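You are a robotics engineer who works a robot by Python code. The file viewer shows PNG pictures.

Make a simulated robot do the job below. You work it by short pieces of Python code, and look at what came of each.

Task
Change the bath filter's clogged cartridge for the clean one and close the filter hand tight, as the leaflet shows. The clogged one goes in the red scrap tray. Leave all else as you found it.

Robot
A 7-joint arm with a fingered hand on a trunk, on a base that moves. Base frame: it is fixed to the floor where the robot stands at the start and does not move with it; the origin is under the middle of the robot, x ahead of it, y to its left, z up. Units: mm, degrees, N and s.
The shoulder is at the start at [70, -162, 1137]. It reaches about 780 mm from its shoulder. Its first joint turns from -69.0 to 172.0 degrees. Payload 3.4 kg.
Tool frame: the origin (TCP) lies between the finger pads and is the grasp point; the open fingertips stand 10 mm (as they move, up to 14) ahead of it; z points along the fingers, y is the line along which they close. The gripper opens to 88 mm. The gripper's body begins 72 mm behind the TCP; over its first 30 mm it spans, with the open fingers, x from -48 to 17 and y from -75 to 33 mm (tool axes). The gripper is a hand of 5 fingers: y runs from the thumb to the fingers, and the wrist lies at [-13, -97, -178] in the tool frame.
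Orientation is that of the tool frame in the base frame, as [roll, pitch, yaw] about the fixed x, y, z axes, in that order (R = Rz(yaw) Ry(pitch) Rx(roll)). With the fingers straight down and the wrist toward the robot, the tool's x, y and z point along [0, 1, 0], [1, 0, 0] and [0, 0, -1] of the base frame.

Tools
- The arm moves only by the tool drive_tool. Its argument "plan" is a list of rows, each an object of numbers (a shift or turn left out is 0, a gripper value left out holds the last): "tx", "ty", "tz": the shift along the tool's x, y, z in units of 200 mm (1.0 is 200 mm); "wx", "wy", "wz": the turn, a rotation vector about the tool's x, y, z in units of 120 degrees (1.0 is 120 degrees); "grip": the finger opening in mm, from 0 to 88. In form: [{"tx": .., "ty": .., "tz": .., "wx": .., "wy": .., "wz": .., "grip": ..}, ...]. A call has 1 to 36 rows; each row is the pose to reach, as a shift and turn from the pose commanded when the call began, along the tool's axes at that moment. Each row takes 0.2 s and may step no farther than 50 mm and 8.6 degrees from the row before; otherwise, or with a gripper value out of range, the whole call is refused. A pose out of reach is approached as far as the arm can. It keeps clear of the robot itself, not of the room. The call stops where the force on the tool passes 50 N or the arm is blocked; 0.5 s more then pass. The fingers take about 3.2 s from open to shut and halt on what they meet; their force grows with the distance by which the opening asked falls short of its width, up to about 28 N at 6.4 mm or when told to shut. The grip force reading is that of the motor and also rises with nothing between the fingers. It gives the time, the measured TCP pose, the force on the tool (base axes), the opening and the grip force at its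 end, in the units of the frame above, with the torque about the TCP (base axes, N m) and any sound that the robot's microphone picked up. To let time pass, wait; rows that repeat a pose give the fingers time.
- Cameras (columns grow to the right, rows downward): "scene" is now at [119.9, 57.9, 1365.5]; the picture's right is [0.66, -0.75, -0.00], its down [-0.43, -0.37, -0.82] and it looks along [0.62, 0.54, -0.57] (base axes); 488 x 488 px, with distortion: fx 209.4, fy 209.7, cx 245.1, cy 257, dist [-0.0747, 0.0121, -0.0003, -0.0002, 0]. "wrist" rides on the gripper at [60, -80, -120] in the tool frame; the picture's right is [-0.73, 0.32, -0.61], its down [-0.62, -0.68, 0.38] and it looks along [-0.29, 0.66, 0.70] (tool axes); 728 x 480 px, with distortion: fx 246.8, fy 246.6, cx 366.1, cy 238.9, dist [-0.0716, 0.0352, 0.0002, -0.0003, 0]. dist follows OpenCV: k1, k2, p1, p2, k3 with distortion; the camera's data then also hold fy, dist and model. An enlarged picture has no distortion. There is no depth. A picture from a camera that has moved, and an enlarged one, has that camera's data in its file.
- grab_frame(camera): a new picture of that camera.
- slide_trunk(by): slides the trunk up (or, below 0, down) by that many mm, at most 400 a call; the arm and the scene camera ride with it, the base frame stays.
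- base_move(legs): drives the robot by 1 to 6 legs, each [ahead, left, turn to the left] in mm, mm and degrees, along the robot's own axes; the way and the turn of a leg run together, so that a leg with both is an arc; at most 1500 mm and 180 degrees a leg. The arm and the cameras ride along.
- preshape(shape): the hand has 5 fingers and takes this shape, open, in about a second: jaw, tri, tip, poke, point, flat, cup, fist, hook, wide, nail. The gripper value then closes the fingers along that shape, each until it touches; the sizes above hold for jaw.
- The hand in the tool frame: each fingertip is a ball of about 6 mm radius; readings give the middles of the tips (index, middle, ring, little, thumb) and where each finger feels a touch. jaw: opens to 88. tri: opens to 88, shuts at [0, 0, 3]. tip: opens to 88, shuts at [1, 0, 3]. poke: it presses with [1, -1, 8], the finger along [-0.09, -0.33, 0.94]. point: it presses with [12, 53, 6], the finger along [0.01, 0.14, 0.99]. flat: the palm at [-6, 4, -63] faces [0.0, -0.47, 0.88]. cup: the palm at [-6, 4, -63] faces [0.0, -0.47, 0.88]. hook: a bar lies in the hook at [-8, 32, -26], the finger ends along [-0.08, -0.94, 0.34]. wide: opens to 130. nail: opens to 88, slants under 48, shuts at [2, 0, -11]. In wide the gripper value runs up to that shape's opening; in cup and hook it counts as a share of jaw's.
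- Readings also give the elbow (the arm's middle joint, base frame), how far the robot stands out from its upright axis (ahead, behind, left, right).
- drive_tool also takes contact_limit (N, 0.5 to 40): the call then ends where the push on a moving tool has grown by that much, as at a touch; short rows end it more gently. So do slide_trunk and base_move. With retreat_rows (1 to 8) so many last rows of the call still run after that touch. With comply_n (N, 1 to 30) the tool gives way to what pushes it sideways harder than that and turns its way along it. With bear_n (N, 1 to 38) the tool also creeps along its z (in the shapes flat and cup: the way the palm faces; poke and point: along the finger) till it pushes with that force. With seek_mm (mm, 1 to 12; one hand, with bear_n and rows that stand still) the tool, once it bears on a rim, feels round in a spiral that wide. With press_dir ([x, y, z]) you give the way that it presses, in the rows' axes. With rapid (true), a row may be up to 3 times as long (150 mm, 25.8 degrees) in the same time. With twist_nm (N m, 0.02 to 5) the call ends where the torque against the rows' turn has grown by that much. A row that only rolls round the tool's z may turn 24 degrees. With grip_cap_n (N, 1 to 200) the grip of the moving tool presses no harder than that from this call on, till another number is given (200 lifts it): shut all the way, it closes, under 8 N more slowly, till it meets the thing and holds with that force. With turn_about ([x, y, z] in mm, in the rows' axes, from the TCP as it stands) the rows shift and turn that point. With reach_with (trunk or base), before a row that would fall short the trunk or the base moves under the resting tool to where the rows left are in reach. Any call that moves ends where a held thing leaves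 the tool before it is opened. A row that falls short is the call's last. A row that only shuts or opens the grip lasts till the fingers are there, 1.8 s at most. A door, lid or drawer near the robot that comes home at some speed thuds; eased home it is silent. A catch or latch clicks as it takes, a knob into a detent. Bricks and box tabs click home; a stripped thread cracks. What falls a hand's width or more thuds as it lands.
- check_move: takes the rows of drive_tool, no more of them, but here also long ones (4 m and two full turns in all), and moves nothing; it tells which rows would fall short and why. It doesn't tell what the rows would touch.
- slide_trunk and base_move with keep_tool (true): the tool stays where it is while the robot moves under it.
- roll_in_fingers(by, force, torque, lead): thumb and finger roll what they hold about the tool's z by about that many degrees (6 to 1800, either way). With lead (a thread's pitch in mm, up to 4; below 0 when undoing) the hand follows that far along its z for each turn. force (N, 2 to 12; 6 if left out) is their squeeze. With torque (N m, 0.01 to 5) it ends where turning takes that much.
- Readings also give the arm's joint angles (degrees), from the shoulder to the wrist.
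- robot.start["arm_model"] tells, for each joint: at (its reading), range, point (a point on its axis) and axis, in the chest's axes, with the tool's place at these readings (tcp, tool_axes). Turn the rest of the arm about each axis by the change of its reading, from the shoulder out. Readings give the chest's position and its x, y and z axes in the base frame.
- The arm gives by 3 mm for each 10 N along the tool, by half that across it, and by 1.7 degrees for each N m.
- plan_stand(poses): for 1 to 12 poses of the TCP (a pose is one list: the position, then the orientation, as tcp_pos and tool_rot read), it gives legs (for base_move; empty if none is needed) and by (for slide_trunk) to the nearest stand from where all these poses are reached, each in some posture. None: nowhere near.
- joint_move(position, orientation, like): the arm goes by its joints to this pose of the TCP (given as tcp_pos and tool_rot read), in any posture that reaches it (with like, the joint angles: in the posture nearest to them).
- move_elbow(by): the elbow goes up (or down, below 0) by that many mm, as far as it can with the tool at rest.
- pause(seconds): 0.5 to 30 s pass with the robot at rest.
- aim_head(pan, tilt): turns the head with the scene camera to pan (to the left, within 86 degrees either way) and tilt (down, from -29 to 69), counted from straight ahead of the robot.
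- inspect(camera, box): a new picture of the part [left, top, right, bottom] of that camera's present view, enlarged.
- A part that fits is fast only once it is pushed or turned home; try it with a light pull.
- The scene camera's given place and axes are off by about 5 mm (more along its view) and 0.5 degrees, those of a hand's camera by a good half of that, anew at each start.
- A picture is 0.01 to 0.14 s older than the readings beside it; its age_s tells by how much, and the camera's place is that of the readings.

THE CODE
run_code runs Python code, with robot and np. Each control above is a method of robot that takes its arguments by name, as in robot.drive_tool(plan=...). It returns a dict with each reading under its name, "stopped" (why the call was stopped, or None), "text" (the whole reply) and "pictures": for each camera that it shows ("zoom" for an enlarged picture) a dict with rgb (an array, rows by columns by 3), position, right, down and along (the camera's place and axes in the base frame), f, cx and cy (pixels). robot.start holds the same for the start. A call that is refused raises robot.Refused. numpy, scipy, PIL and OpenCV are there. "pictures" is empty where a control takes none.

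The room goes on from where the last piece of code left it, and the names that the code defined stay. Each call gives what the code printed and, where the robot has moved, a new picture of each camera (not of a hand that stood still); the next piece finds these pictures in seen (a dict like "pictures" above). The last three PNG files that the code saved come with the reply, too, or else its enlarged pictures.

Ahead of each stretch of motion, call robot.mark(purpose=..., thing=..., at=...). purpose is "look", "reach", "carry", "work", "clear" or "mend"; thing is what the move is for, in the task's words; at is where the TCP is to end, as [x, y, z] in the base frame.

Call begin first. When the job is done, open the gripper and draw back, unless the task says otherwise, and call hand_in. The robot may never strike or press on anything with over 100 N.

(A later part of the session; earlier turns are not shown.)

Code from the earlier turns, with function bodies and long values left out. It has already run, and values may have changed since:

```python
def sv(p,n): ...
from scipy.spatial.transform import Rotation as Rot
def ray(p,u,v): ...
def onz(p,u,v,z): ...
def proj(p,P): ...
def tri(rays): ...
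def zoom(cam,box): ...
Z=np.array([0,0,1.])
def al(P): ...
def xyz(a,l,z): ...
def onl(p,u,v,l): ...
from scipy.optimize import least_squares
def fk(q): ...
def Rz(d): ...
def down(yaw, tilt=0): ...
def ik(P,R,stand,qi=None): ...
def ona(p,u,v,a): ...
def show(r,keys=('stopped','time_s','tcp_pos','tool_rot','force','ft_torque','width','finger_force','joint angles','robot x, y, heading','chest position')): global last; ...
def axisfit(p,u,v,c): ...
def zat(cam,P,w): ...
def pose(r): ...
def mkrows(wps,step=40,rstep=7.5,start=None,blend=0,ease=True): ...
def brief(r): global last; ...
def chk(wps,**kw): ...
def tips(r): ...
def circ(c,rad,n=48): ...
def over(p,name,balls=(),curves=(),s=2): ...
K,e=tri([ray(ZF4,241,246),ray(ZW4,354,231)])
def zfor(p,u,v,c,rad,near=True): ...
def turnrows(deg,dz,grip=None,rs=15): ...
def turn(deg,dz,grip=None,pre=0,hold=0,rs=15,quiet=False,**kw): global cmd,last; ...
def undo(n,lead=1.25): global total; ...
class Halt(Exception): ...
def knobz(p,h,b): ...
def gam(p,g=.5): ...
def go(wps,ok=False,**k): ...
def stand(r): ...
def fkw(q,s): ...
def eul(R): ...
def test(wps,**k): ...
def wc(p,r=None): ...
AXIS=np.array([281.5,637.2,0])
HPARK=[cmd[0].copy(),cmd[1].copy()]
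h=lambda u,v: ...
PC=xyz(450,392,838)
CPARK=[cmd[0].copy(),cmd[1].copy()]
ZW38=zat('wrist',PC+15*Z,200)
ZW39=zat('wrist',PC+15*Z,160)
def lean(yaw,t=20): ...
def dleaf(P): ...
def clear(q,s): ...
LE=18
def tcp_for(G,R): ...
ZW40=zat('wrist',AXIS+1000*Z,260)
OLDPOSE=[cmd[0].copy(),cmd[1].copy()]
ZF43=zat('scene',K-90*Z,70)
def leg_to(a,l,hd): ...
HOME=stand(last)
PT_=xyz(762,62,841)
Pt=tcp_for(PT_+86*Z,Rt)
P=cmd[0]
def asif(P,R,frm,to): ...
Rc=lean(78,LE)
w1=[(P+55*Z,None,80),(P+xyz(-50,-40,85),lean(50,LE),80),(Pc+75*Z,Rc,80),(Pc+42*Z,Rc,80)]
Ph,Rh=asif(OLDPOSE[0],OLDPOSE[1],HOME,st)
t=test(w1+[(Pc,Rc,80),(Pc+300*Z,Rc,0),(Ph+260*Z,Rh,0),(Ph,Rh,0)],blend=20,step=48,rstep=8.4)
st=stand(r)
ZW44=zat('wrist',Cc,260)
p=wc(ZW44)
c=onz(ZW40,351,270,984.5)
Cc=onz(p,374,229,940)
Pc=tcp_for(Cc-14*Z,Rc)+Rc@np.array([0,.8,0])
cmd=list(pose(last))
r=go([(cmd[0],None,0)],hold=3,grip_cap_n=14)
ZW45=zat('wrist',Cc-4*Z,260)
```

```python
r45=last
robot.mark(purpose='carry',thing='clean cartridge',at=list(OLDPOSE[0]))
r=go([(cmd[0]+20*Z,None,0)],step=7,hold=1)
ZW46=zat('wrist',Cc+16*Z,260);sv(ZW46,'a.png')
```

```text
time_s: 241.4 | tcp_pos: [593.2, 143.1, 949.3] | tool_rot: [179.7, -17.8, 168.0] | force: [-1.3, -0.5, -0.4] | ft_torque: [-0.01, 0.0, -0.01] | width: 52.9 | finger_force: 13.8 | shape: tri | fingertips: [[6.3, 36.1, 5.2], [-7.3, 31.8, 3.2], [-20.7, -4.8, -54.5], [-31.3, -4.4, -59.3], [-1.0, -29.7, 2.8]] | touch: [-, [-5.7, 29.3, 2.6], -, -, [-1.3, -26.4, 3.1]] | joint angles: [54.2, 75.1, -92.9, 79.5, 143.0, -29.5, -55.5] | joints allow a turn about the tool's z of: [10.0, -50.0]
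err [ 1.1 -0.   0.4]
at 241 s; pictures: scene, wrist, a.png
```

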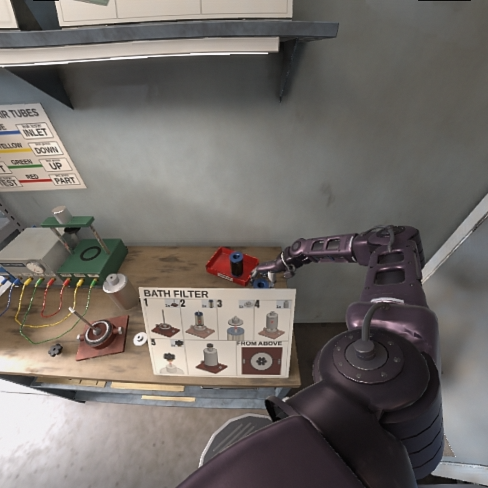

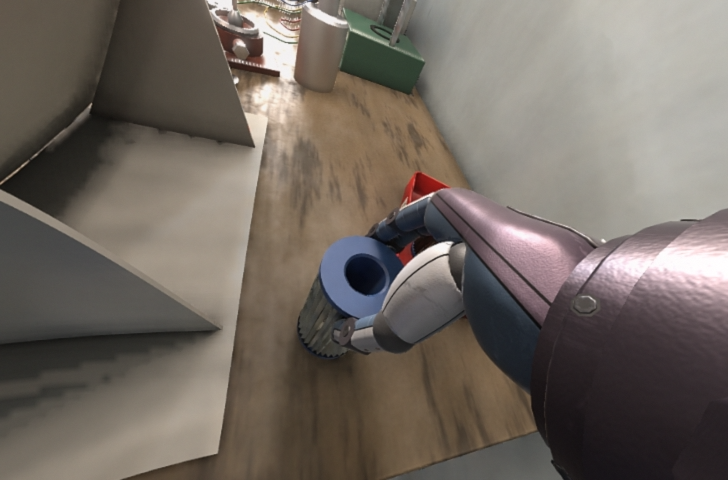

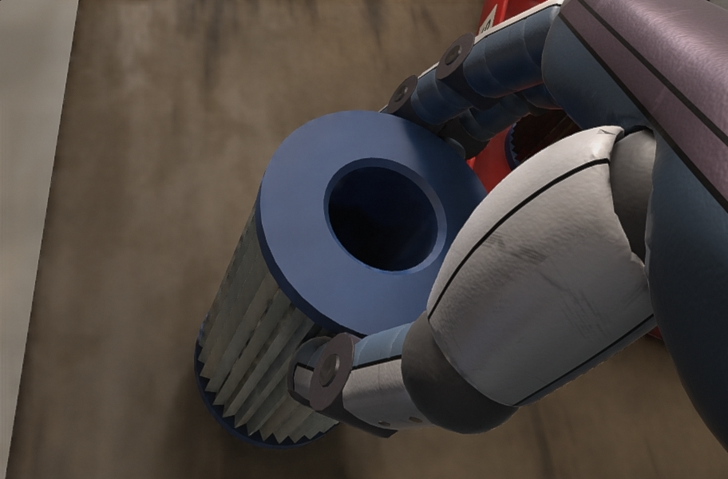

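```python
st=stand(last);Ph,Rh=asif(OLDPOSE[0],lean(36,LE),HOME,st)
r=go([(np.r_[cmd[0][:2],1236],None,0),(np.r_[Ph[:2],1236],Rh,0)],step=26,blend=25)
assert r['width']>44
hm=al(np.r_[HOME[:2],0]);lg=leg_to(hm[0],hm[1],HOME[2]);print(lg)
r=robot.base_move(legs=[lg]);brief(r);print(al(np.r_[stand(r)[:2],0]),stand(r))
r=robot.aim_head(pan=-10,tilt=55);brief(r);cmd=list(pose(r))
ZF47=zat('scene',K+30*Z,110);sv(ZF47,'a.png')
ZW47=zat('wrist',cmd[0]-50*Z,260);sv(ZW47,'b.png')
```

```text
time_s: 246.7 | tcp_pos: [353.3, 340.7, 1234.5] | tool_rot: [179.8, -18.0, 165.4] | force: [-0.4, -0.5, -1.3] | ft_torque: [-0.01, -0.02, 0.01] | width: 52.8 | finger_force: 13.9 | shape: tri | fingertips: [[6.3, 36.1, 5.2], [-7.3, 31.8, 3.2], [-20.4, -4.6, -55.3], [-31.3, -4.4, -59.3], [-1.0, -29.7, 2.8]] | touch: [-, [-6.1, 29.0, 3.2], -, -, [-1.1, -26.1, 2.7]] | joint angles: [84.8, 50.8, -70.8, 124.4, 74.5, -69.7, 61.2] | joints allow a turn about the tool's z of: [120.0, -100.0]
err [-0.8 -0.4 -1.5]
[155.3651442713854, 594.9179218981355, -39.16121194572244]
time_s: 250.3 | tcp_pos: [280.6, 634.0, 1236.6] | tool_rot: [179.9, -18.0, 126.0] | force: [0.5, 1.0, -1.2] | ft_torque: [0.01, -0.02, -0.01] | width: 53.4 | finger_force: 14.1 | shape: tri | fingertips: [[6.3, 36.1, 5.2], [-7.3, 31.8, 3.2], [-20.4, -4.6, -55.3], [-31.3, -4.4, -59.3], [0.9, -29.3, 2.4]] | touch: [[7.3, 30.1, 5.8], [-6.0, 28.8, 2.8], -, -, [0.9, -26.3, 2.7]] | joint angles: [84.8, 51.0, -70.7, 124.5, 74.6, -69.6, 61.2]
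[ -0.3 585.6   0. ] (-169.5, 560.5, np.float64(16.147670090248614), 1343.5)
time_s: 251.6 | tcp_pos: [279.4, 636.1, 1236.5] | tool_rot: [179.9, -18.0, 126.0] | force: [0.6, -1.0, -1.6] | ft_torque: [0.02, 0.01, -0.03] | width: 53.4 | finger_force: 13.9 | shape: tri | fingertips: [[6.3, 36.1, 5.2], [-7.3, 31.8, 3.2], [-20.4, -4.6, -55.3], [-31.3, -4.4, -59.3], [0.1, -28.9, 2.9]] | touch: [[7.4, 29.8, 4.9], [-5.4, 28.8, 3.1], -, -, [0.0, -25.5, 3.2]] | joint angles: [84.9, 50.8, -70.7, 124.5, 74.5, -69.7, 61.3]
at 252 s; pictures: scene, wrist, a.png, b.png
```

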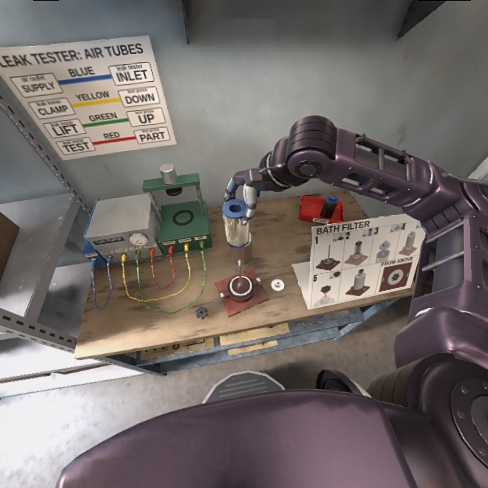

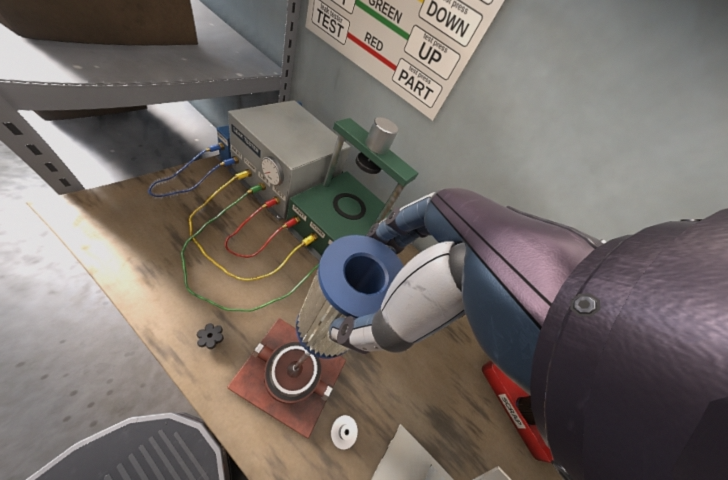

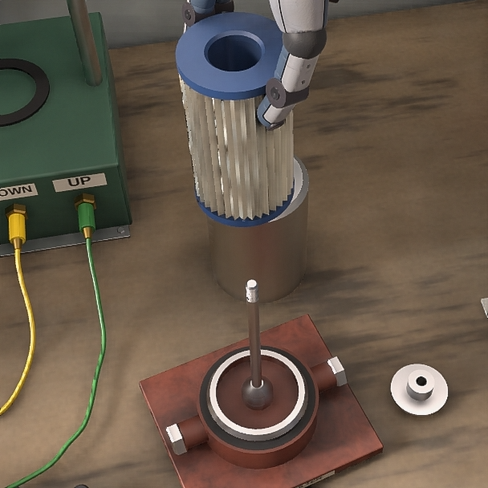

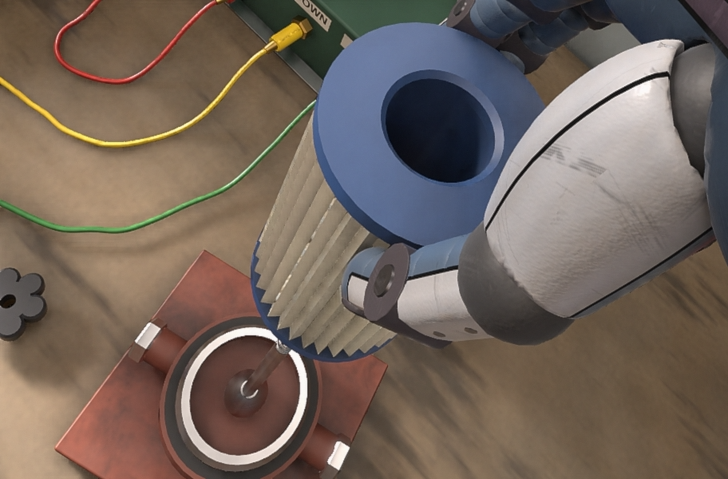

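```python
def fitc(p,pts,z,rad=None):
    Q=np.array([onz(p,u,v,z)[:2] for u,v in pts])
    if rad is None:
        s=least_squares(lambda x:np.linalg.norm(Q-x[:2],axis=1)-x[2],np.r_[AXIS[:2],20]);return s.x,np.abs(s.fun).max()
    s=least_squares(lambda x:np.linalg.norm(Q-x,axis=1)-rad,AXIS[:2]);return s.x,np.abs(s.fun).max()
print('rod scene',onz(ZF47,251.5,284,1046.5),'before',onz(ZF43,246,147,1046.5))
zt=cmd[0][2]+11.7
print('scene top',onz(ZF47,233,50,zt),'bottom',fitc(ZF47,[(196,196),(215,220),(245,227),(275,218),(293,190)],zt-100,27.3))
p=wc(ZW47)
print('wrist top',onz(p,443,128,zt),'bottom',fitc(p,[(256,250),(251,278),(262,318),(290,349),(330,361),(370,354)],zt-100,27.3))
print('wrist ring',fitc(p,[(180,400),(250,328),(308,400),(240,464)],896))
```

```text
rod scene [ 282.1  634.4 1046.5] before [ 282.6  634.1 1046.5]
scene top [ 278.   637.9 1248.2] bottom (array([278. , 635.6]), np.float64(0.1365585591755405))
wrist top [ 279.8  640.1 1248.2] bottom (array([279.5, 638.3]), np.float64(0.25187921841640204))
wrist ring (array([282.5, 635.6,  37.6]), np.float64(0.6708000089410504))
at 252 s; pictures: none, as the robot has not moved
```

```python
Rn=Rot.from_euler('x',1.0,degrees=True).as_matrix()@cmd[1]
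Pn=cmd[0]+np.array([2.2,-2.7,0])
robot.mark(purpose='carry',thing='clean cartridge',at=[Pn[0],Pn[1],973])
r=go([(np.r_[Pn[:2],1180],Rn,0),(np.r_[Pn[:2],1144],Rn,0)],step=25)
r=go([(np.r_[Pn[:2],1122],Rn,0)],step=5,contact_limit=3)
r=go([(np.r_[Pn[:2],1010],Rn,0)],step=18)
ZF48=zat('scene',K-70*Z,70);sv(ZF48,'a.png')
ZW48=zat('wrist',cmd[0]-20*Z,260);sv(ZW48,'b.png')
```

```text
time_s: 253.0 | tcp_pos: [280.7, 633.9, 1141.0] | tool_rot: [179.5, -18.8, 126.1] | force: [0.8, -0.5, -1.1] | ft_torque: [-0.01, -0.03, 0.01] | width: 53.1 | finger_force: 14.1 | shape: tri | fingertips: [[6.3, 36.1, 5.2], [-7.3, 31.8, 3.2], [-20.4, -4.6, -55.3], [-31.3, -4.4, -59.3], [-0.1, -30.4, 2.0]] | touch: [[7.0, 29.9, 4.4], [-6.3, 28.7, 3.4], -, -, [0.3, -25.7, 2.7]] | joint angles: [71.2, 52.7, -75.4, 125.2, 59.5, -60.0, 61.6] | joints allow a turn about the tool's z of: [150.0, -120.0]
err [-0.9  0.5 -3. ]
time_s: 255.2 | tcp_pos: [281.3, 631.7, 1119.3] | tool_rot: [179.5, -18.8, 126.1] | force: [0.1, 0.5, -1.3] | ft_torque: [0.01, 0.02, 0.04] | width: 53.2 | finger_force: 14.2 | shape: tri | fingertips: [[6.3, 36.1, 5.2], [-8.0, 32.5, 2.9], [-20.4, -4.6, -55.3], [-31.3, -4.4, -59.3], [1.1, -29.0, 3.2]] | touch: [[6.2, 29.8, 5.0], [-7.2, 29.1, 3.1], -, -, [-0.1, -25.2, 3.0]] | joint angles: [68.2, 52.7, -76.3, 124.4, 56.3, -57.8, 61.4] | joints allow a turn about the tool's z of: [150.0, -120.0]
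err [-0.3 -1.7 -2.7]
time_s: 257.2 | tcp_pos: [282.1, 631.2, 1007.3] | tool_rot: [179.5, -18.8, 126.3] | force: [-0.2, 0.3, -0.8] | ft_torque: [-0.01, 0.0, 0.0] | width: 53.2 | finger_force: 13.9 | shape: tri | fingertips: [[6.3, 36.1, 5.2], [-8.0, 32.5, 2.9], [-20.4, -4.6, -55.3], [-31.3, -4.4, -59.3], [-1.1, -29.3, 2.0]] | touch: [[6.8, 28.9, -8.9], [-7.4, 28.9, 3.6], -, -, [-0.8, -24.5, 2.3]] | joint angles: [54.9, 49.7, -81.6, 114.4, 41.2, -45.2, 60.9] | joints allow a turn about the tool's z of: [160.0, -20.0]
err [ 0.5 -2.2 -2.7]
at 257 s; pictures: scene, wrist, a.png, b.png
```

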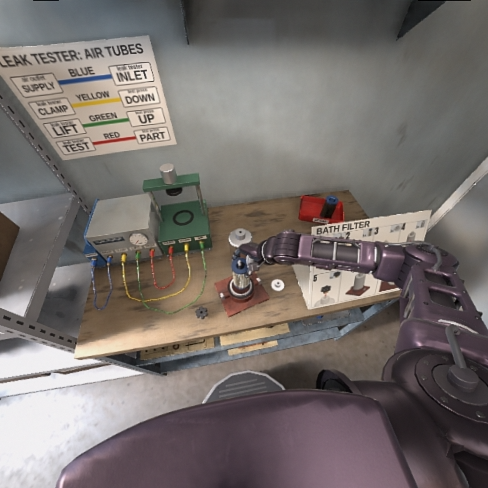

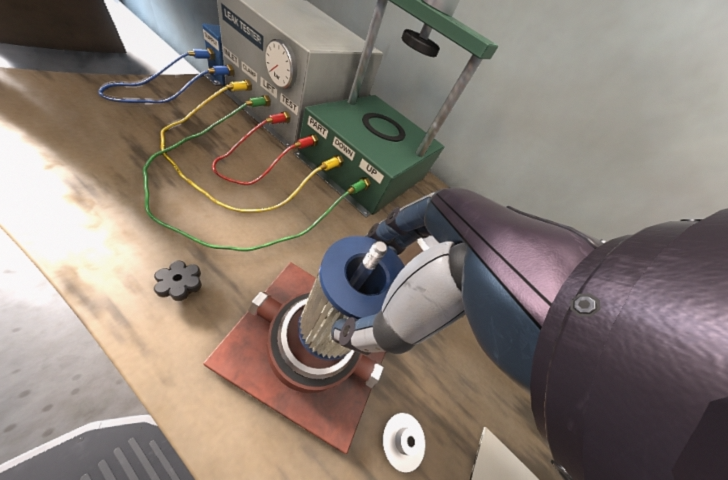

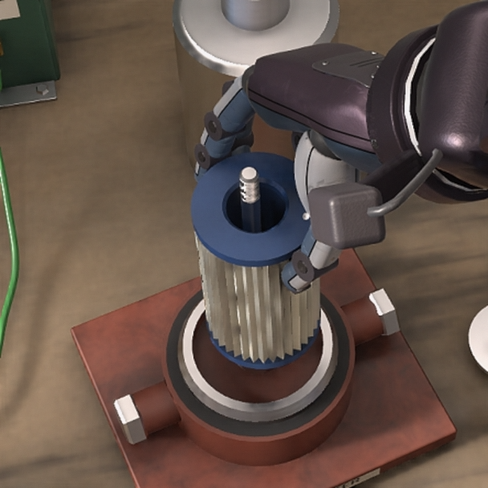

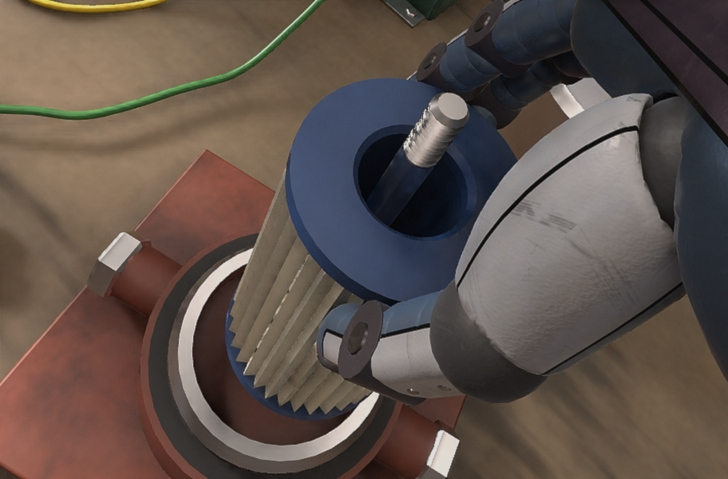

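```python
cmd=list(pose(last));zt=cmd[0][2]+11.7;p=wc(ZW48)
rw=onz(p,453,107,1046.5)[:2];tw=onz(p,414,182,zt)[:2];bw=fitc(p,[(230,305),(226,330),(236,370),(262,404),(300,418),(340,416)],zt-100,27.3)[0]
rs=onz(ZF48,249,174,1046.5)[:2];ts=onz(ZF48,255,205,zt)[:2];bs=fitc(ZF48,[(207,322),(225,356),(262,369),(298,358),(320,325)],zt-100,27.3)[0]
print(rw,tw,bw,rs,ts,bs)
d=((rw-(tw+bw)/2)+(rs-(ts+bs)/2))/2;print(d);assert np.linalg.norm(d)<5
Pn=cmd[0]+np.r_[d,0]
r=go([(np.r_[Pn[:2],1002],None,0),(np.r_[Pn[:2],967],None,0)],step=3,contact_limit=5,ok=True)
ZF49=zat('scene',K-80*Z,70);sv(ZF49,'a.png')
ZW49=zat('wrist',cmd[0],260);sv(ZW49,'b.png')
```

```text
[281.2 636.2] [282.6 634.1] [283.  632.1] [282.1 634.2] [284.8 632.5] [284.3 630.3]
[-2.1  2.9]
time_s: 260.8 | tcp_pos: [279.4, 635.4, 974.0] | tool_rot: [179.3, -18.8, 126.2] | force: [1.3, -0.8, 1.4] | ft_torque: [0.0, -0.02, -0.04] | width: 53.3 | finger_force: 13.6 | shape: tri | fingertips: [[6.2, 35.5, 5.2], [-6.8, 33.0, 3.1], [-20.4, -4.6, -55.3], [-31.3, -4.4, -59.3], [-1.1, -29.3, 2.0]] | touch: [[5.5, 29.9, 4.3], [-6.4, 28.7, 4.2], -, -, [-1.5, -26.3, 2.8]] | joint angles: [50.5, 47.4, -81.8, 110.3, 36.6, -42.1, 61.2] | joints allow a turn about the tool's z of: [170.0, -20.0] | stopped in row 15: the force on the tool changed by as much as was asked; the commanded pose now lies on the row's line, as far along as the tool got
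resync; stopped: stopped in row 15: the force on the tool changed by as much as was asked; the commanded pose now lies on the row's line, as far along as the tool got [-0.6  1.3  7. ]
at 261 s; pictures: scene, wrist, a.png, b.png
```

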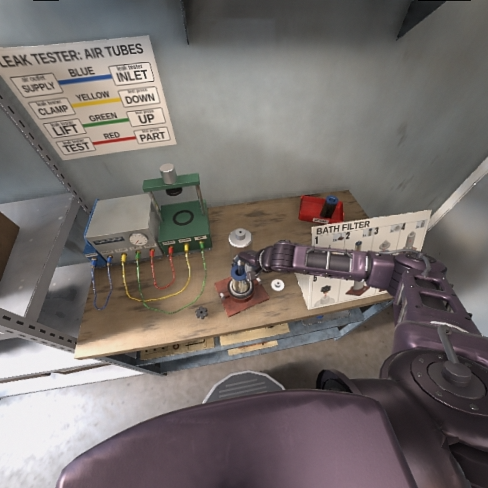

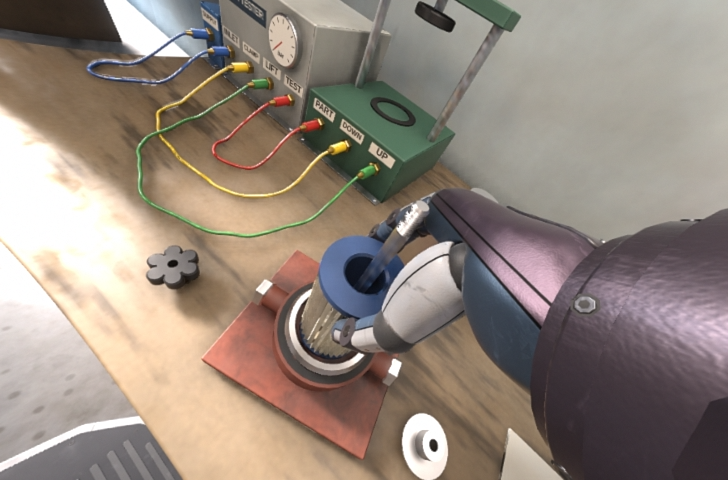

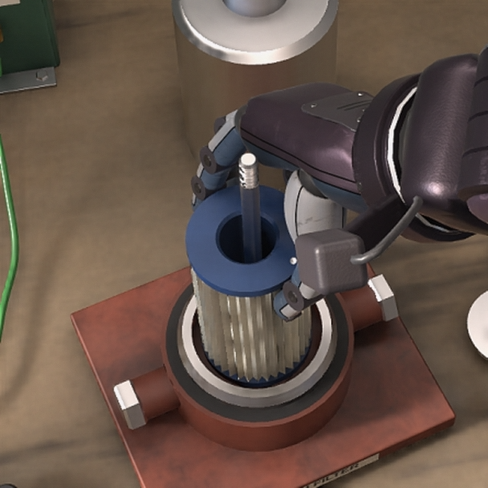

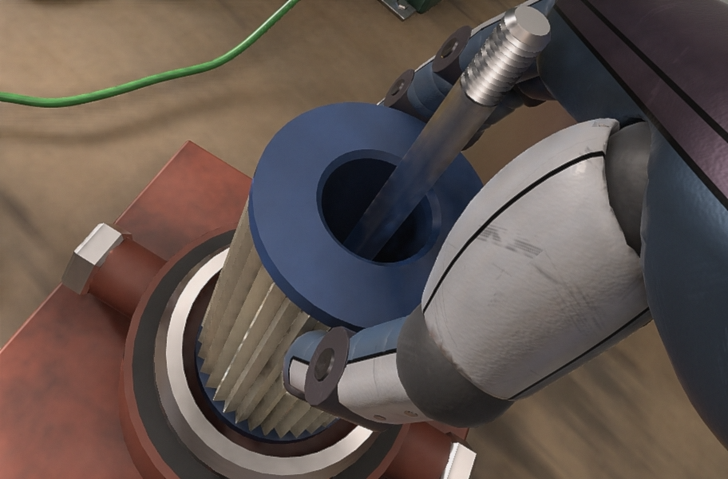

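```python
P=cmd[0]
robot.mark(purpose='clear',thing='clean cartridge',at=list(P+105*Z))
r=go([(P,None,78)])
robot.mark(purpose='reach',thing='cartridge cap plate',at=list(CPARK[0]))
r=go([(P+112*Z,None,78),(CPARK[0]+215*Z,lean(22,5),50),(CPARK[0]+150*Z,down(18),44),(CPARK[0]+30*Z,down(18),42)],blend=20,step=30)
st=stand(r);print(clear(np.array(r['joint angles']),st),al(np.array(r['elbow'])))
ZF50=zat('scene',K-80*Z,50);over(ZF50,'a.png')
ZW50=zat('wrist',PC+20*Z,160);sv(ZW50,'b.png')
```

```text
time_s: 262.1 | tcp_pos: [279.2, 636.6, 972.7] | tool_rot: [179.4, -18.8, 126.1] | force: [-0.3, 0.3, 0.1] | mean force: [0.36, -0.24, 0.57] | ft_torque: [0.03, 0.0, -0.04] | width: 76.2 | finger_force: 0.1 | shape: tri | fingertips: [[6.7, 45.5, 3.9], [-7.0, 45.0, 3.6], [-20.8, -6.2, -47.7], [-31.8, -5.9, -53.2], [-0.4, -46.5, 2.1]] | joint angles: [50.4, 47.4, -81.8, 110.2, 36.6, -42.1, 61.2] | joints allow a turn about the tool's z of: [170.0, -20.0]
err [-0.2  1.2 -1.3]
time_s: 265.8 | tcp_pos: [318.5, 506.0, 888.7] | tool_rot: [-180.0, 0.0, 108.3] | force: [0.1, -0.2, -0.2] | ft_torque: [0.0, 0.03, 0.0] | width: 42.3 | finger_force: 0.1 | shape: tri | fingertips: [[7.8, 27.4, 4.1], [-7.4, 27.3, 3.2], [-21.1, -5.6, -45.9], [-30.7, -7.4, -51.6], [-0.5, -27.5, 2.2]] | joint angles: [41.9, 52.3, -84.0, 103.1, 12.6, -50.7, 76.8] | joints allow a turn about the tool's z of: [40.0, -60.0]
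err [-0.2  0.3 -2.1]
[238.9  83.   26.5 136.1] [ 207.1  195.2 1187.2]
at 266 s; pictures: scene, wrist, a.png, b.png
```

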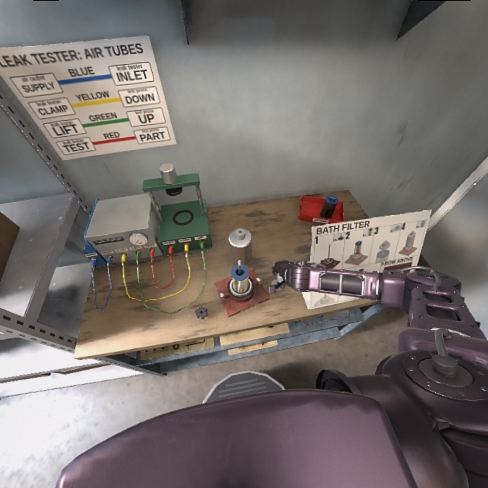

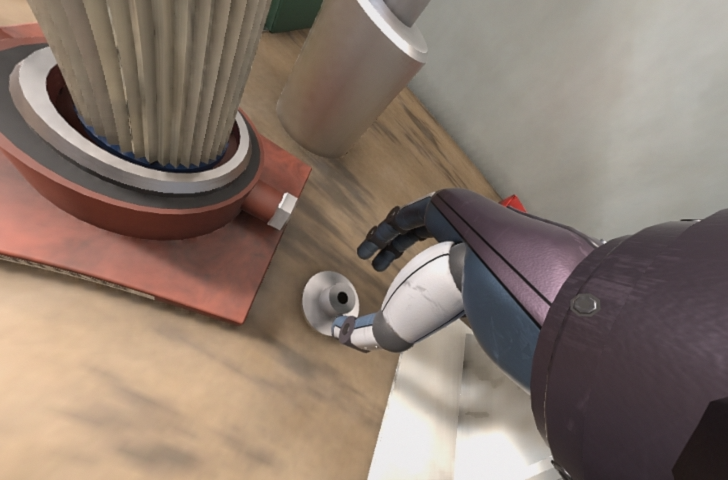

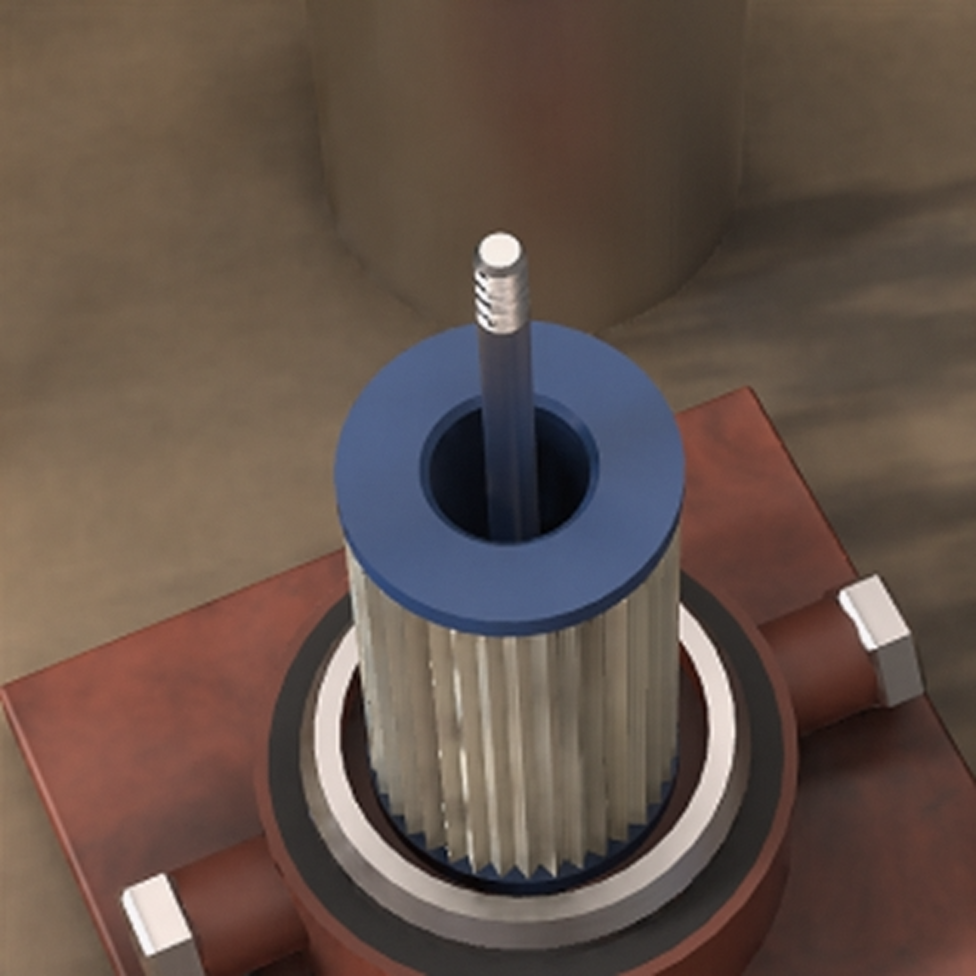

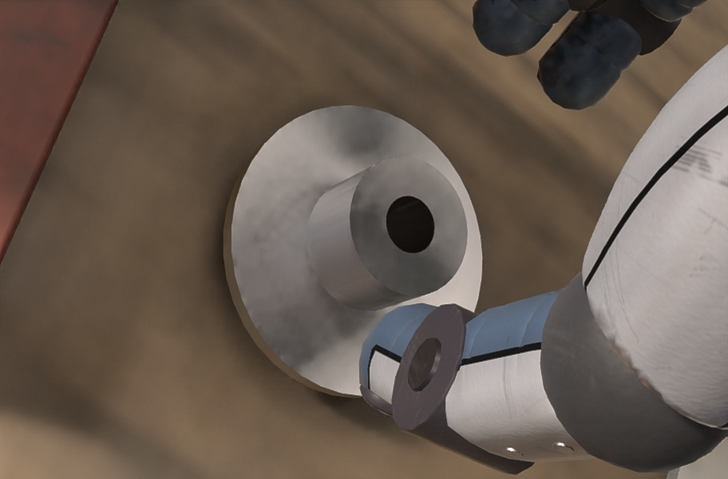

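```python
Q,e=tri([ray(wc(ZW38),413.5,226),ray(wc(ZW39),418,224)]);print(Q,e,CPARK[0])
Q2=onz(wc(ZW50),410,224,Q[2]);print(Q2)
print([round(float(np.linalg.norm(onz(p,*a,Q[2]-14)-onz(p,*b,Q[2]-14))),1) for p,a,b in [(ZW39,(374,114),(376,376)),(ZW50,(350,105),(360,396))]])
cmd=list(pose(last));Pk=CPARK[0]+(Q2-Q)+0.8*Z
r=go([(Pk+8*Z,down(18.3),34),(Pk,None,34)],step=7,contact_limit=3)
r=go([(cmd[0],None,0)],hold=3,grip_cap_n=12)
ZW51=zat('wrist',PC+15*Z,200);sv(ZW51,'b.png');r51=last
```

```text
[321.5 504.  859.6] [0.3, 0.3] [318.7 505.7 860.8]
[322.7 504.5 859.6]
[48.7, 48.7]
time_s: 267.5 | tcp_pos: [320.7, 504.1, 861.2] | tool_rot: [-180.0, 0.0, 108.3] | force: [-0.2, -0.2, 0.0] | ft_torque: [0.0, 0.01, -0.02] | width: 34.2 | finger_force: 0.1 | shape: tri | fingertips: [[7.7, 22.6, 2.9], [-7.1, 23.5, 3.6], [-21.1, -5.6, -45.9], [-30.7, -7.4, -51.6], [-0.1, -23.5, 2.6]] | joint angles: [40.6, 50.0, -85.5, 97.5, 9.7, -47.0, 79.0] | joints allow a turn about the tool's z of: [40.0, -150.0]
err [ 0.8 -2.1 -0.4]
time_s: 269.5 | tcp_pos: [320.2, 504.6, 861.0] | tool_rot: [-180.0, 0.0, 108.3] | force: [0.3, 0.5, -0.6] | mean force: [-0.1, 0.2, -0.09] | ft_torque: [0.0, -0.02, 0.0] | width: 15.6 | finger_force: 8.1 | shape: tri | fingertips: [[7.7, 12.4, 3.7], [-8.6, 13.8, 3.2], [-21.0, -6.7, -51.8], [-29.9, -7.7, -58.2], [-0.1, -15.5, 2.2]] | touch: [[6.0, 8.8, 3.2], [-6.3, 9.7, 2.8], -, -, [-1.1, -10.3, 1.9]] | joint angles: [40.5, 50.0, -85.5, 97.6, 9.6, -47.1, 79.0] | joints allow a turn about the tool's z of: [40.0, -150.0]
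err [ 0.3 -1.6 -0.6]
at 270 s; pictures: scene, wrist, b.png
```

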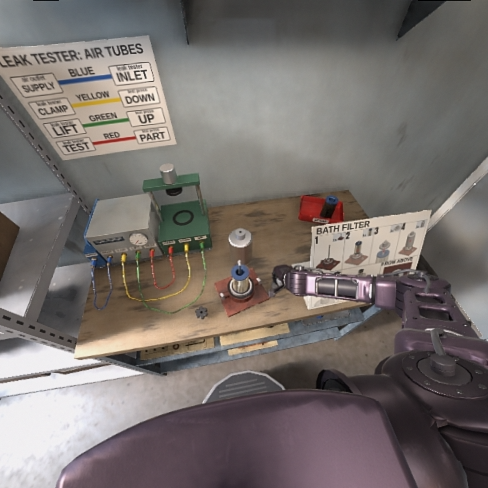

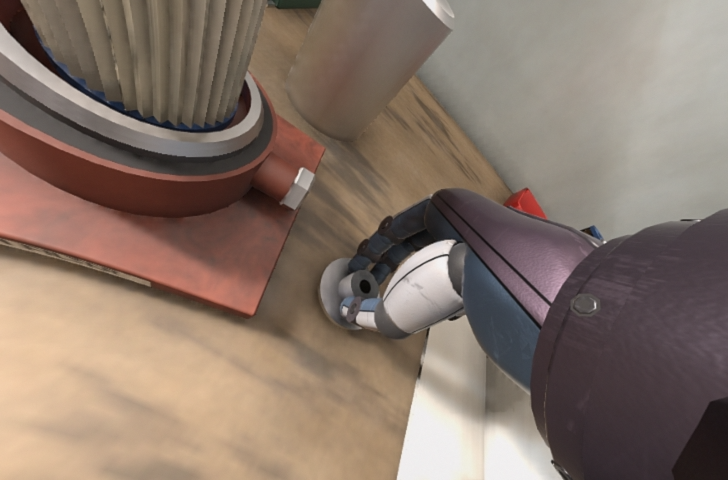

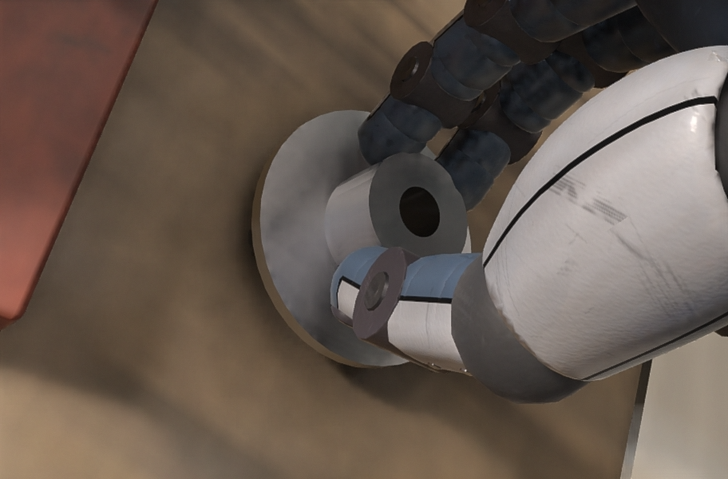

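```python
cmd=list(pose(last));Rk=down(100);Pa=AXIS+Rk@np.array([0,1.0,0])
robot.mark(purpose='carry',thing='cartridge cap plate',at=[Pa[0],Pa[1],999])
w=[(cmd[0]+150*Z,None,0),(cmd[0]+235*Z,down(35),0),(Pa+1100*Z,down(96),0),(Pa+1077*Z,Rk,0)]
print(test(w+[(Pa+999*Z,Rk,0),(Pa+1085*Z,Rk,0),(HPARK[0]+90*Z,HPARK[1],0),(HPARK[0],HPARK[1],0)],blend=20))
r=go(w,blend=20,step=30)
ZW52=zat('wrist',AXIS+1050*Z,150);sv(gam(ZW52,.7),'a.png');r52=last
ZF52=zat('scene',K,40);over(gam(ZF52,.7),'b.png')
```

```text
(27, 'every row is in reach')
time_s: 273.6 | tcp_pos: [282.6, 639.1, 1077.4] | tool_rot: [179.8, -0.1, -170.5] | force: [0.1, 0.4, 0.1] | ft_torque: [-0.03, -0.02, -0.01] | width: 14.8 | finger_force: 8.1 | shape: tri | fingertips: [[7.9, 11.9, 3.0], [-6.1, 13.4, 3.1], [-20.7, -4.0, -55.2], [-31.8, -4.1, -59.4], [-0.4, -15.1, 2.1]] | touch: [[5.5, 9.3, 3.5], [-4.3, 10.0, 2.8], -, -, [-0.4, -11.9, 2.5]] | joint angles: [71.4, 44.5, -82.1, 104.0, 93.8, -54.9, -30.5] | joints allow a turn about the tool's z of: [190.0, -90.0]
err [1.3 0.9 0.4]
at 274 s; pictures: scene, wrist, a.png, b.png
```

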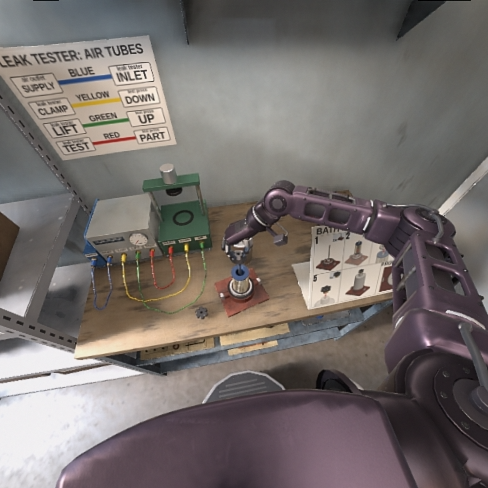

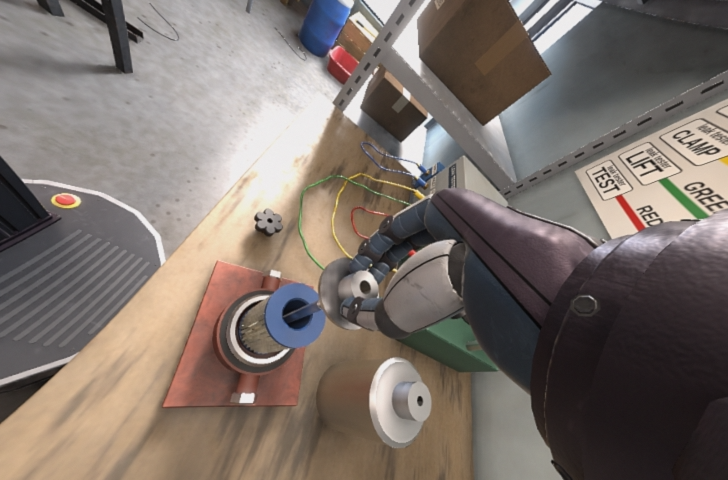

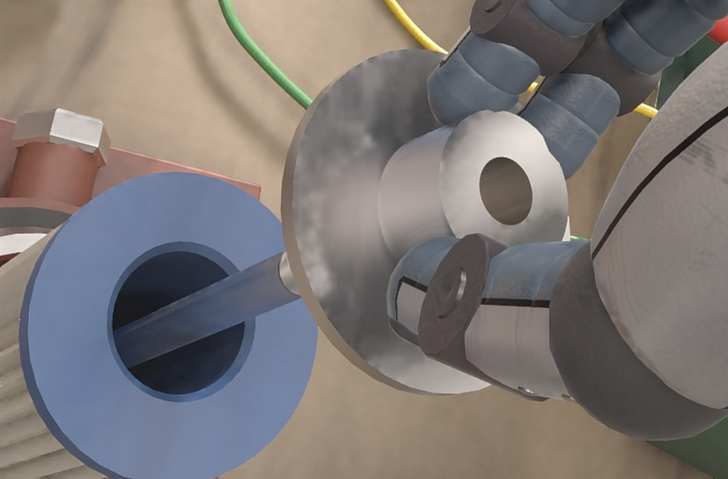

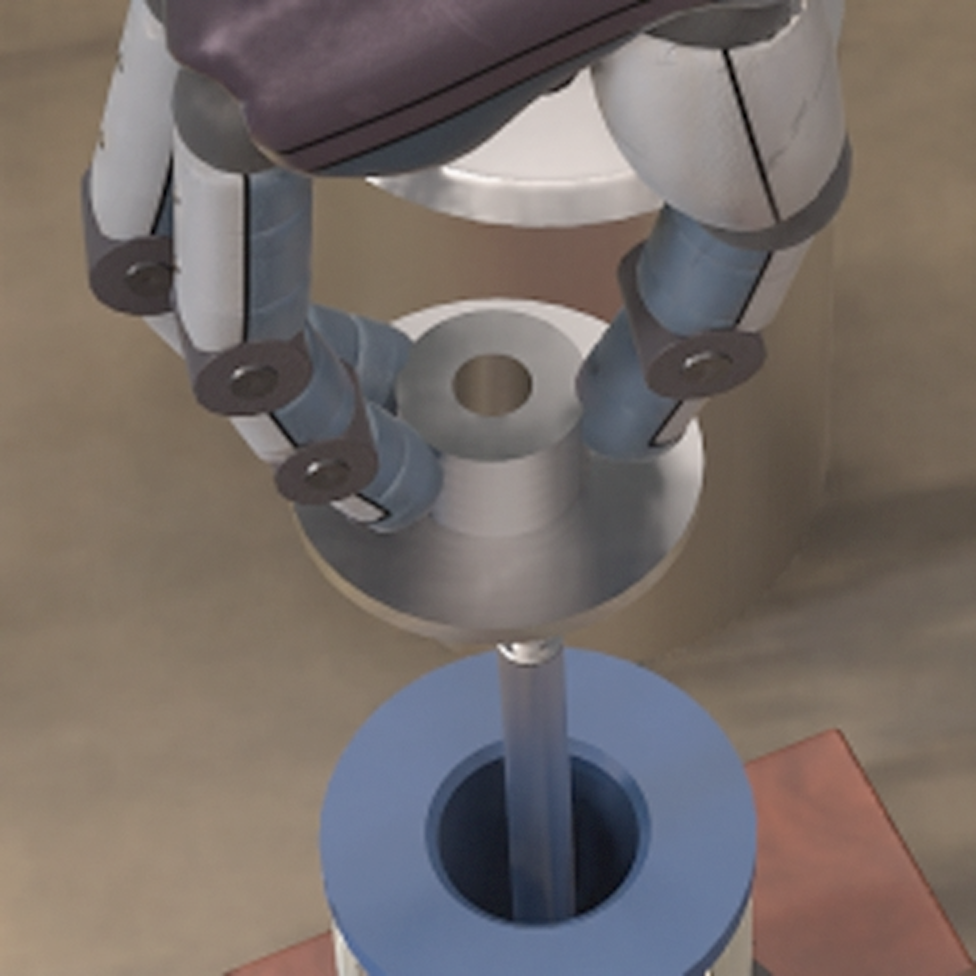

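```python
def lat(p,uv):
    o,d=ray(p,*uv);v=(AXIS-o)[:2];rg=np.linalg.norm(v);v/=rg;n=np.array([-v[1],v[0]])
    return n,rg*(d[:2]@n)/(d[:2]@v),o[2]+rg*d[2]/(d[:2]@v)
def offs(obs):
    M=[];b=[]
    for p,a,rods in obs:
        n,x,z=lat(p,a);xs=[lat(p,u)[1] for u in rods];print(round(x,2),round(z,1),np.round(xs,2).tolist(),[round(float(lat(p,u)[2]),1) for u in rods]);M.append(n);b.append(x-xs[0])
    return np.linalg.solve(M,b)
d=offs([(ZW52,(506,191),[(290,275.5),(120.5,350)]),(ZF52,h(492.5,384.5),[h(531,660),h(543,900)])]);print('offset',d)
print('z-based',onz(ZF52,*h(492.5,384.5),1077)-onz(ZF52,*h(538,833),983.5),onz(ZW52,506,191,1077)-onz(ZW52,181.5,321.5,983.5))
```

```text
-1.71 1082.3 [-0.97, -1.53] [1025.6, 952.6]
0.03 1082.7 [-2.98, -3.25] [1025.9, 968.6]
offset [2.6 3.5]
z-based [ 2.4  3.4 93.5] [ 2.8  3.8 93.5]
at 274 s; pictures: none, as the robot has not moved
```

```python
cmd=list(pose(last))
r=go([(cmd[0]+np.array([-2.6,-3.5,-4.5]),None,0)],step=4)
ZW53=zat('wrist',AXIS+1050*Z,150);sv(gam(ZW53,.7),'a.png')
ZF53=zat('scene',K,40);over(gam(ZF53,.7),'b.png')
```

```text
time_s: 274.6 | tcp_pos: [279.1, 635.6, 1073.5] | tool_rot: [179.8, -0.1, -170.6] | force: [-0.4, 0.8, -1.0] | ft_torque: [-0.01, -0.02, 0.01] | width: 14.7 | finger_force: 8.5 | shape: tri | fingertips: [[6.5, 12.0, 2.9], [-6.1, 13.4, 3.1], [-20.7, -4.0, -55.2], [-31.8, -4.1, -59.4], [-0.4, -15.1, 2.1]] | touch: [[5.5, 9.1, 3.4], [-5.0, 9.2, 2.6], -, -, [-1.7, -10.4, 2.1]] | joint angles: [70.8, 45.3, -82.2, 105.0, 93.3, -54.4, -30.3] | joints allow a turn about the tool's z of: [190.0, -100.0]
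err [-0.9  0.   0.6]
at 275 s; pictures: scene, wrist, a.png, b.png
```

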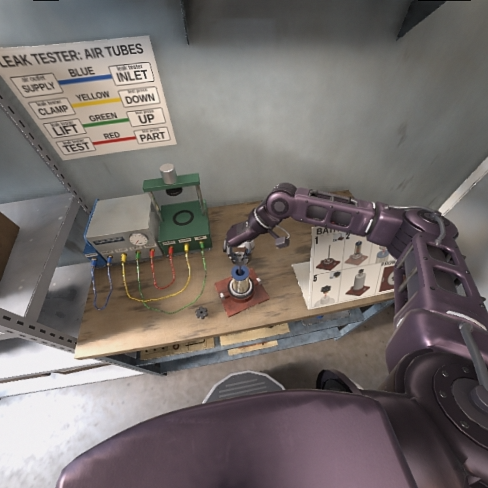

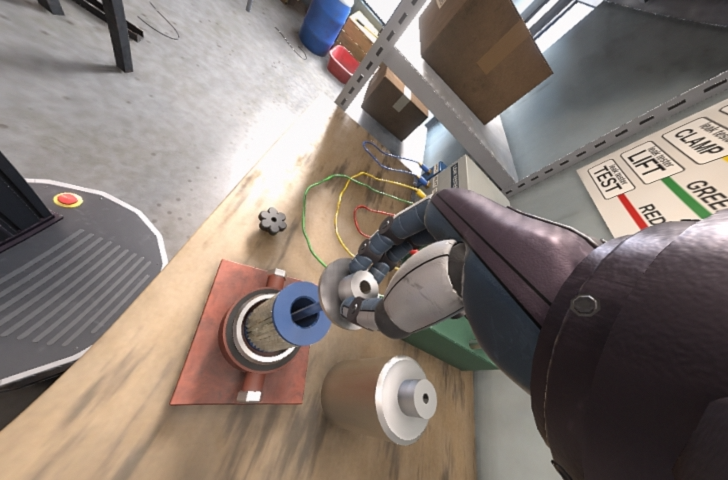

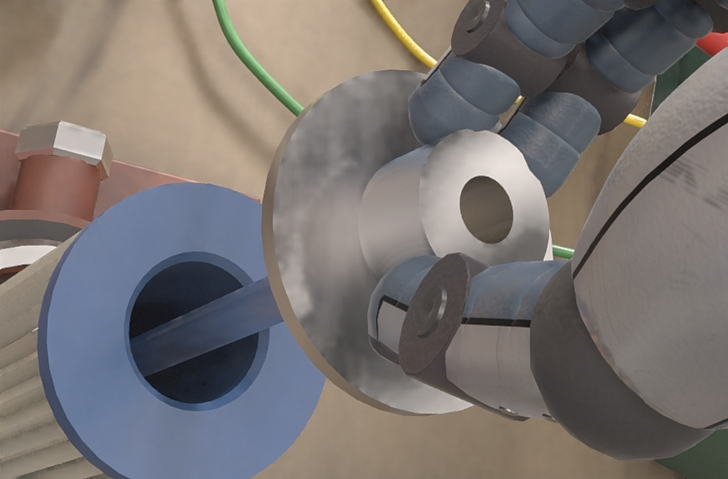

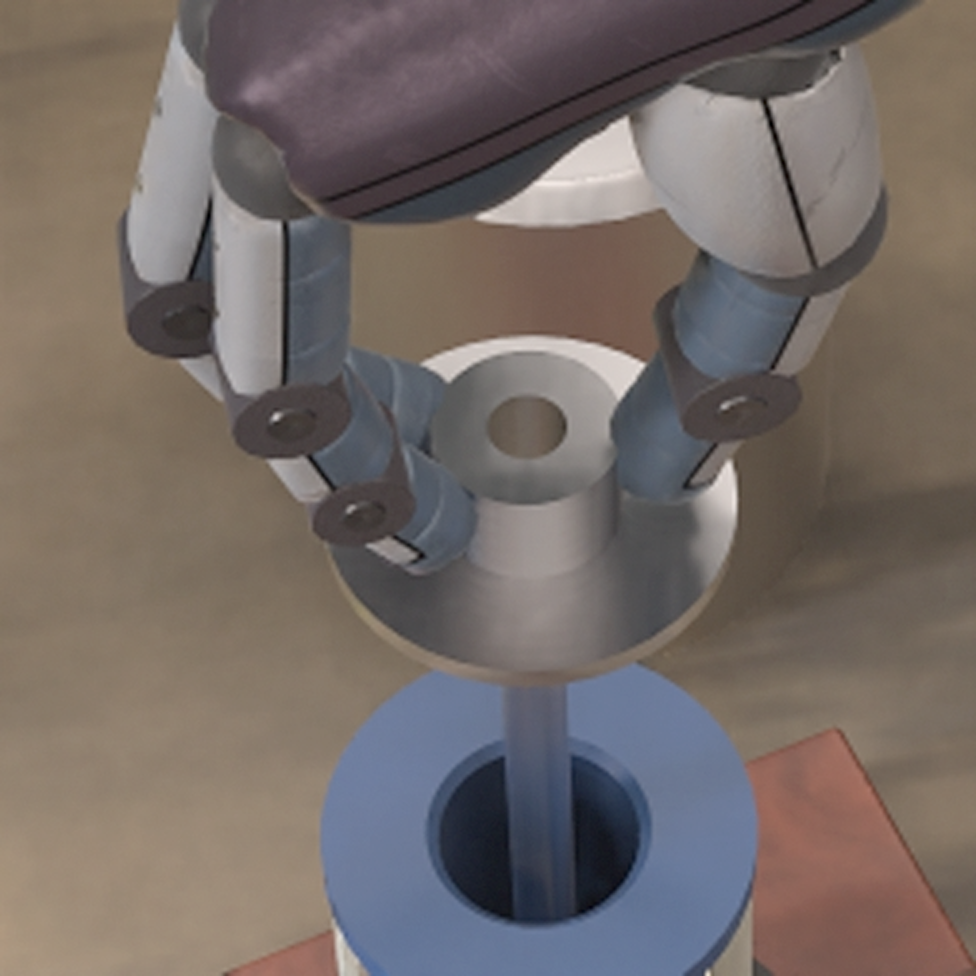

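```python
d=offs([(ZW53,(486.5,209.5),[(276,299.5),(137,358)]),(ZF53,h(527,426.5),[h(534,700),h(544,900)])]);print('offset',d)
d2=(onz(ZF53,*h(527,426.5),1073)-onz(ZF53,*h(539,833),983.5)+onz(ZW53,486.5,209.5,1073)-onz(ZW53,197,331,983.5))[:2]/2;print(d2)
d=(d+d2)/2;assert np.linalg.norm(d)<2
P=cmd[0]-np.r_[d,0]
r=go([(P-2*Z,None,0),(P-26*Z,None,0)],step=2,hold=1,contact_limit=3,ok=True)
ZW54=zat('wrist',AXIS+1035*Z,150);sv(gam(ZW54,.7),'a.png')
ZF54=zat('scene',K-20*Z,40);sv(gam(ZF54,.7),'b.png')
```

```text
-2.7 1076.1 [-3.22, -3.58] [1018.8, 961.2]
-3.5 1074.3 [-3.03, -3.26] [1016.9, 968.5]
offset [-0.9 -0.6]
[-0.3 -0.2]
time_s: 278.3 | tcp_pos: [280.3, 636.0, 1046.7] | tool_rot: [179.8, -0.1, -170.6] | force: [0.5, 0.3, -0.2] | ft_torque: [-0.02, 0.01, 0.01] | width: 14.9 | finger_force: 7.6 | shape: tri | fingertips: [[6.5, 12.0, 2.9], [-6.1, 13.4, 3.1], [-20.7, -4.0, -55.2], [-31.8, -4.1, -59.4], [0.0, -15.0, 1.9]] | touch: [[5.0, 9.1, 2.7], [-4.5, 10.0, 2.8], -, -, [-1.6, -11.2, 1.6]] | joint angles: [69.2, 44.7, -84.7, 103.0, 92.4, -51.2, -32.4] | joints allow a turn about the tool's z of: [190.0, -100.0]
err [-0.3 -0.  -0.2]
at 278 s; pictures: scene, wrist, a.png, b.png
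```

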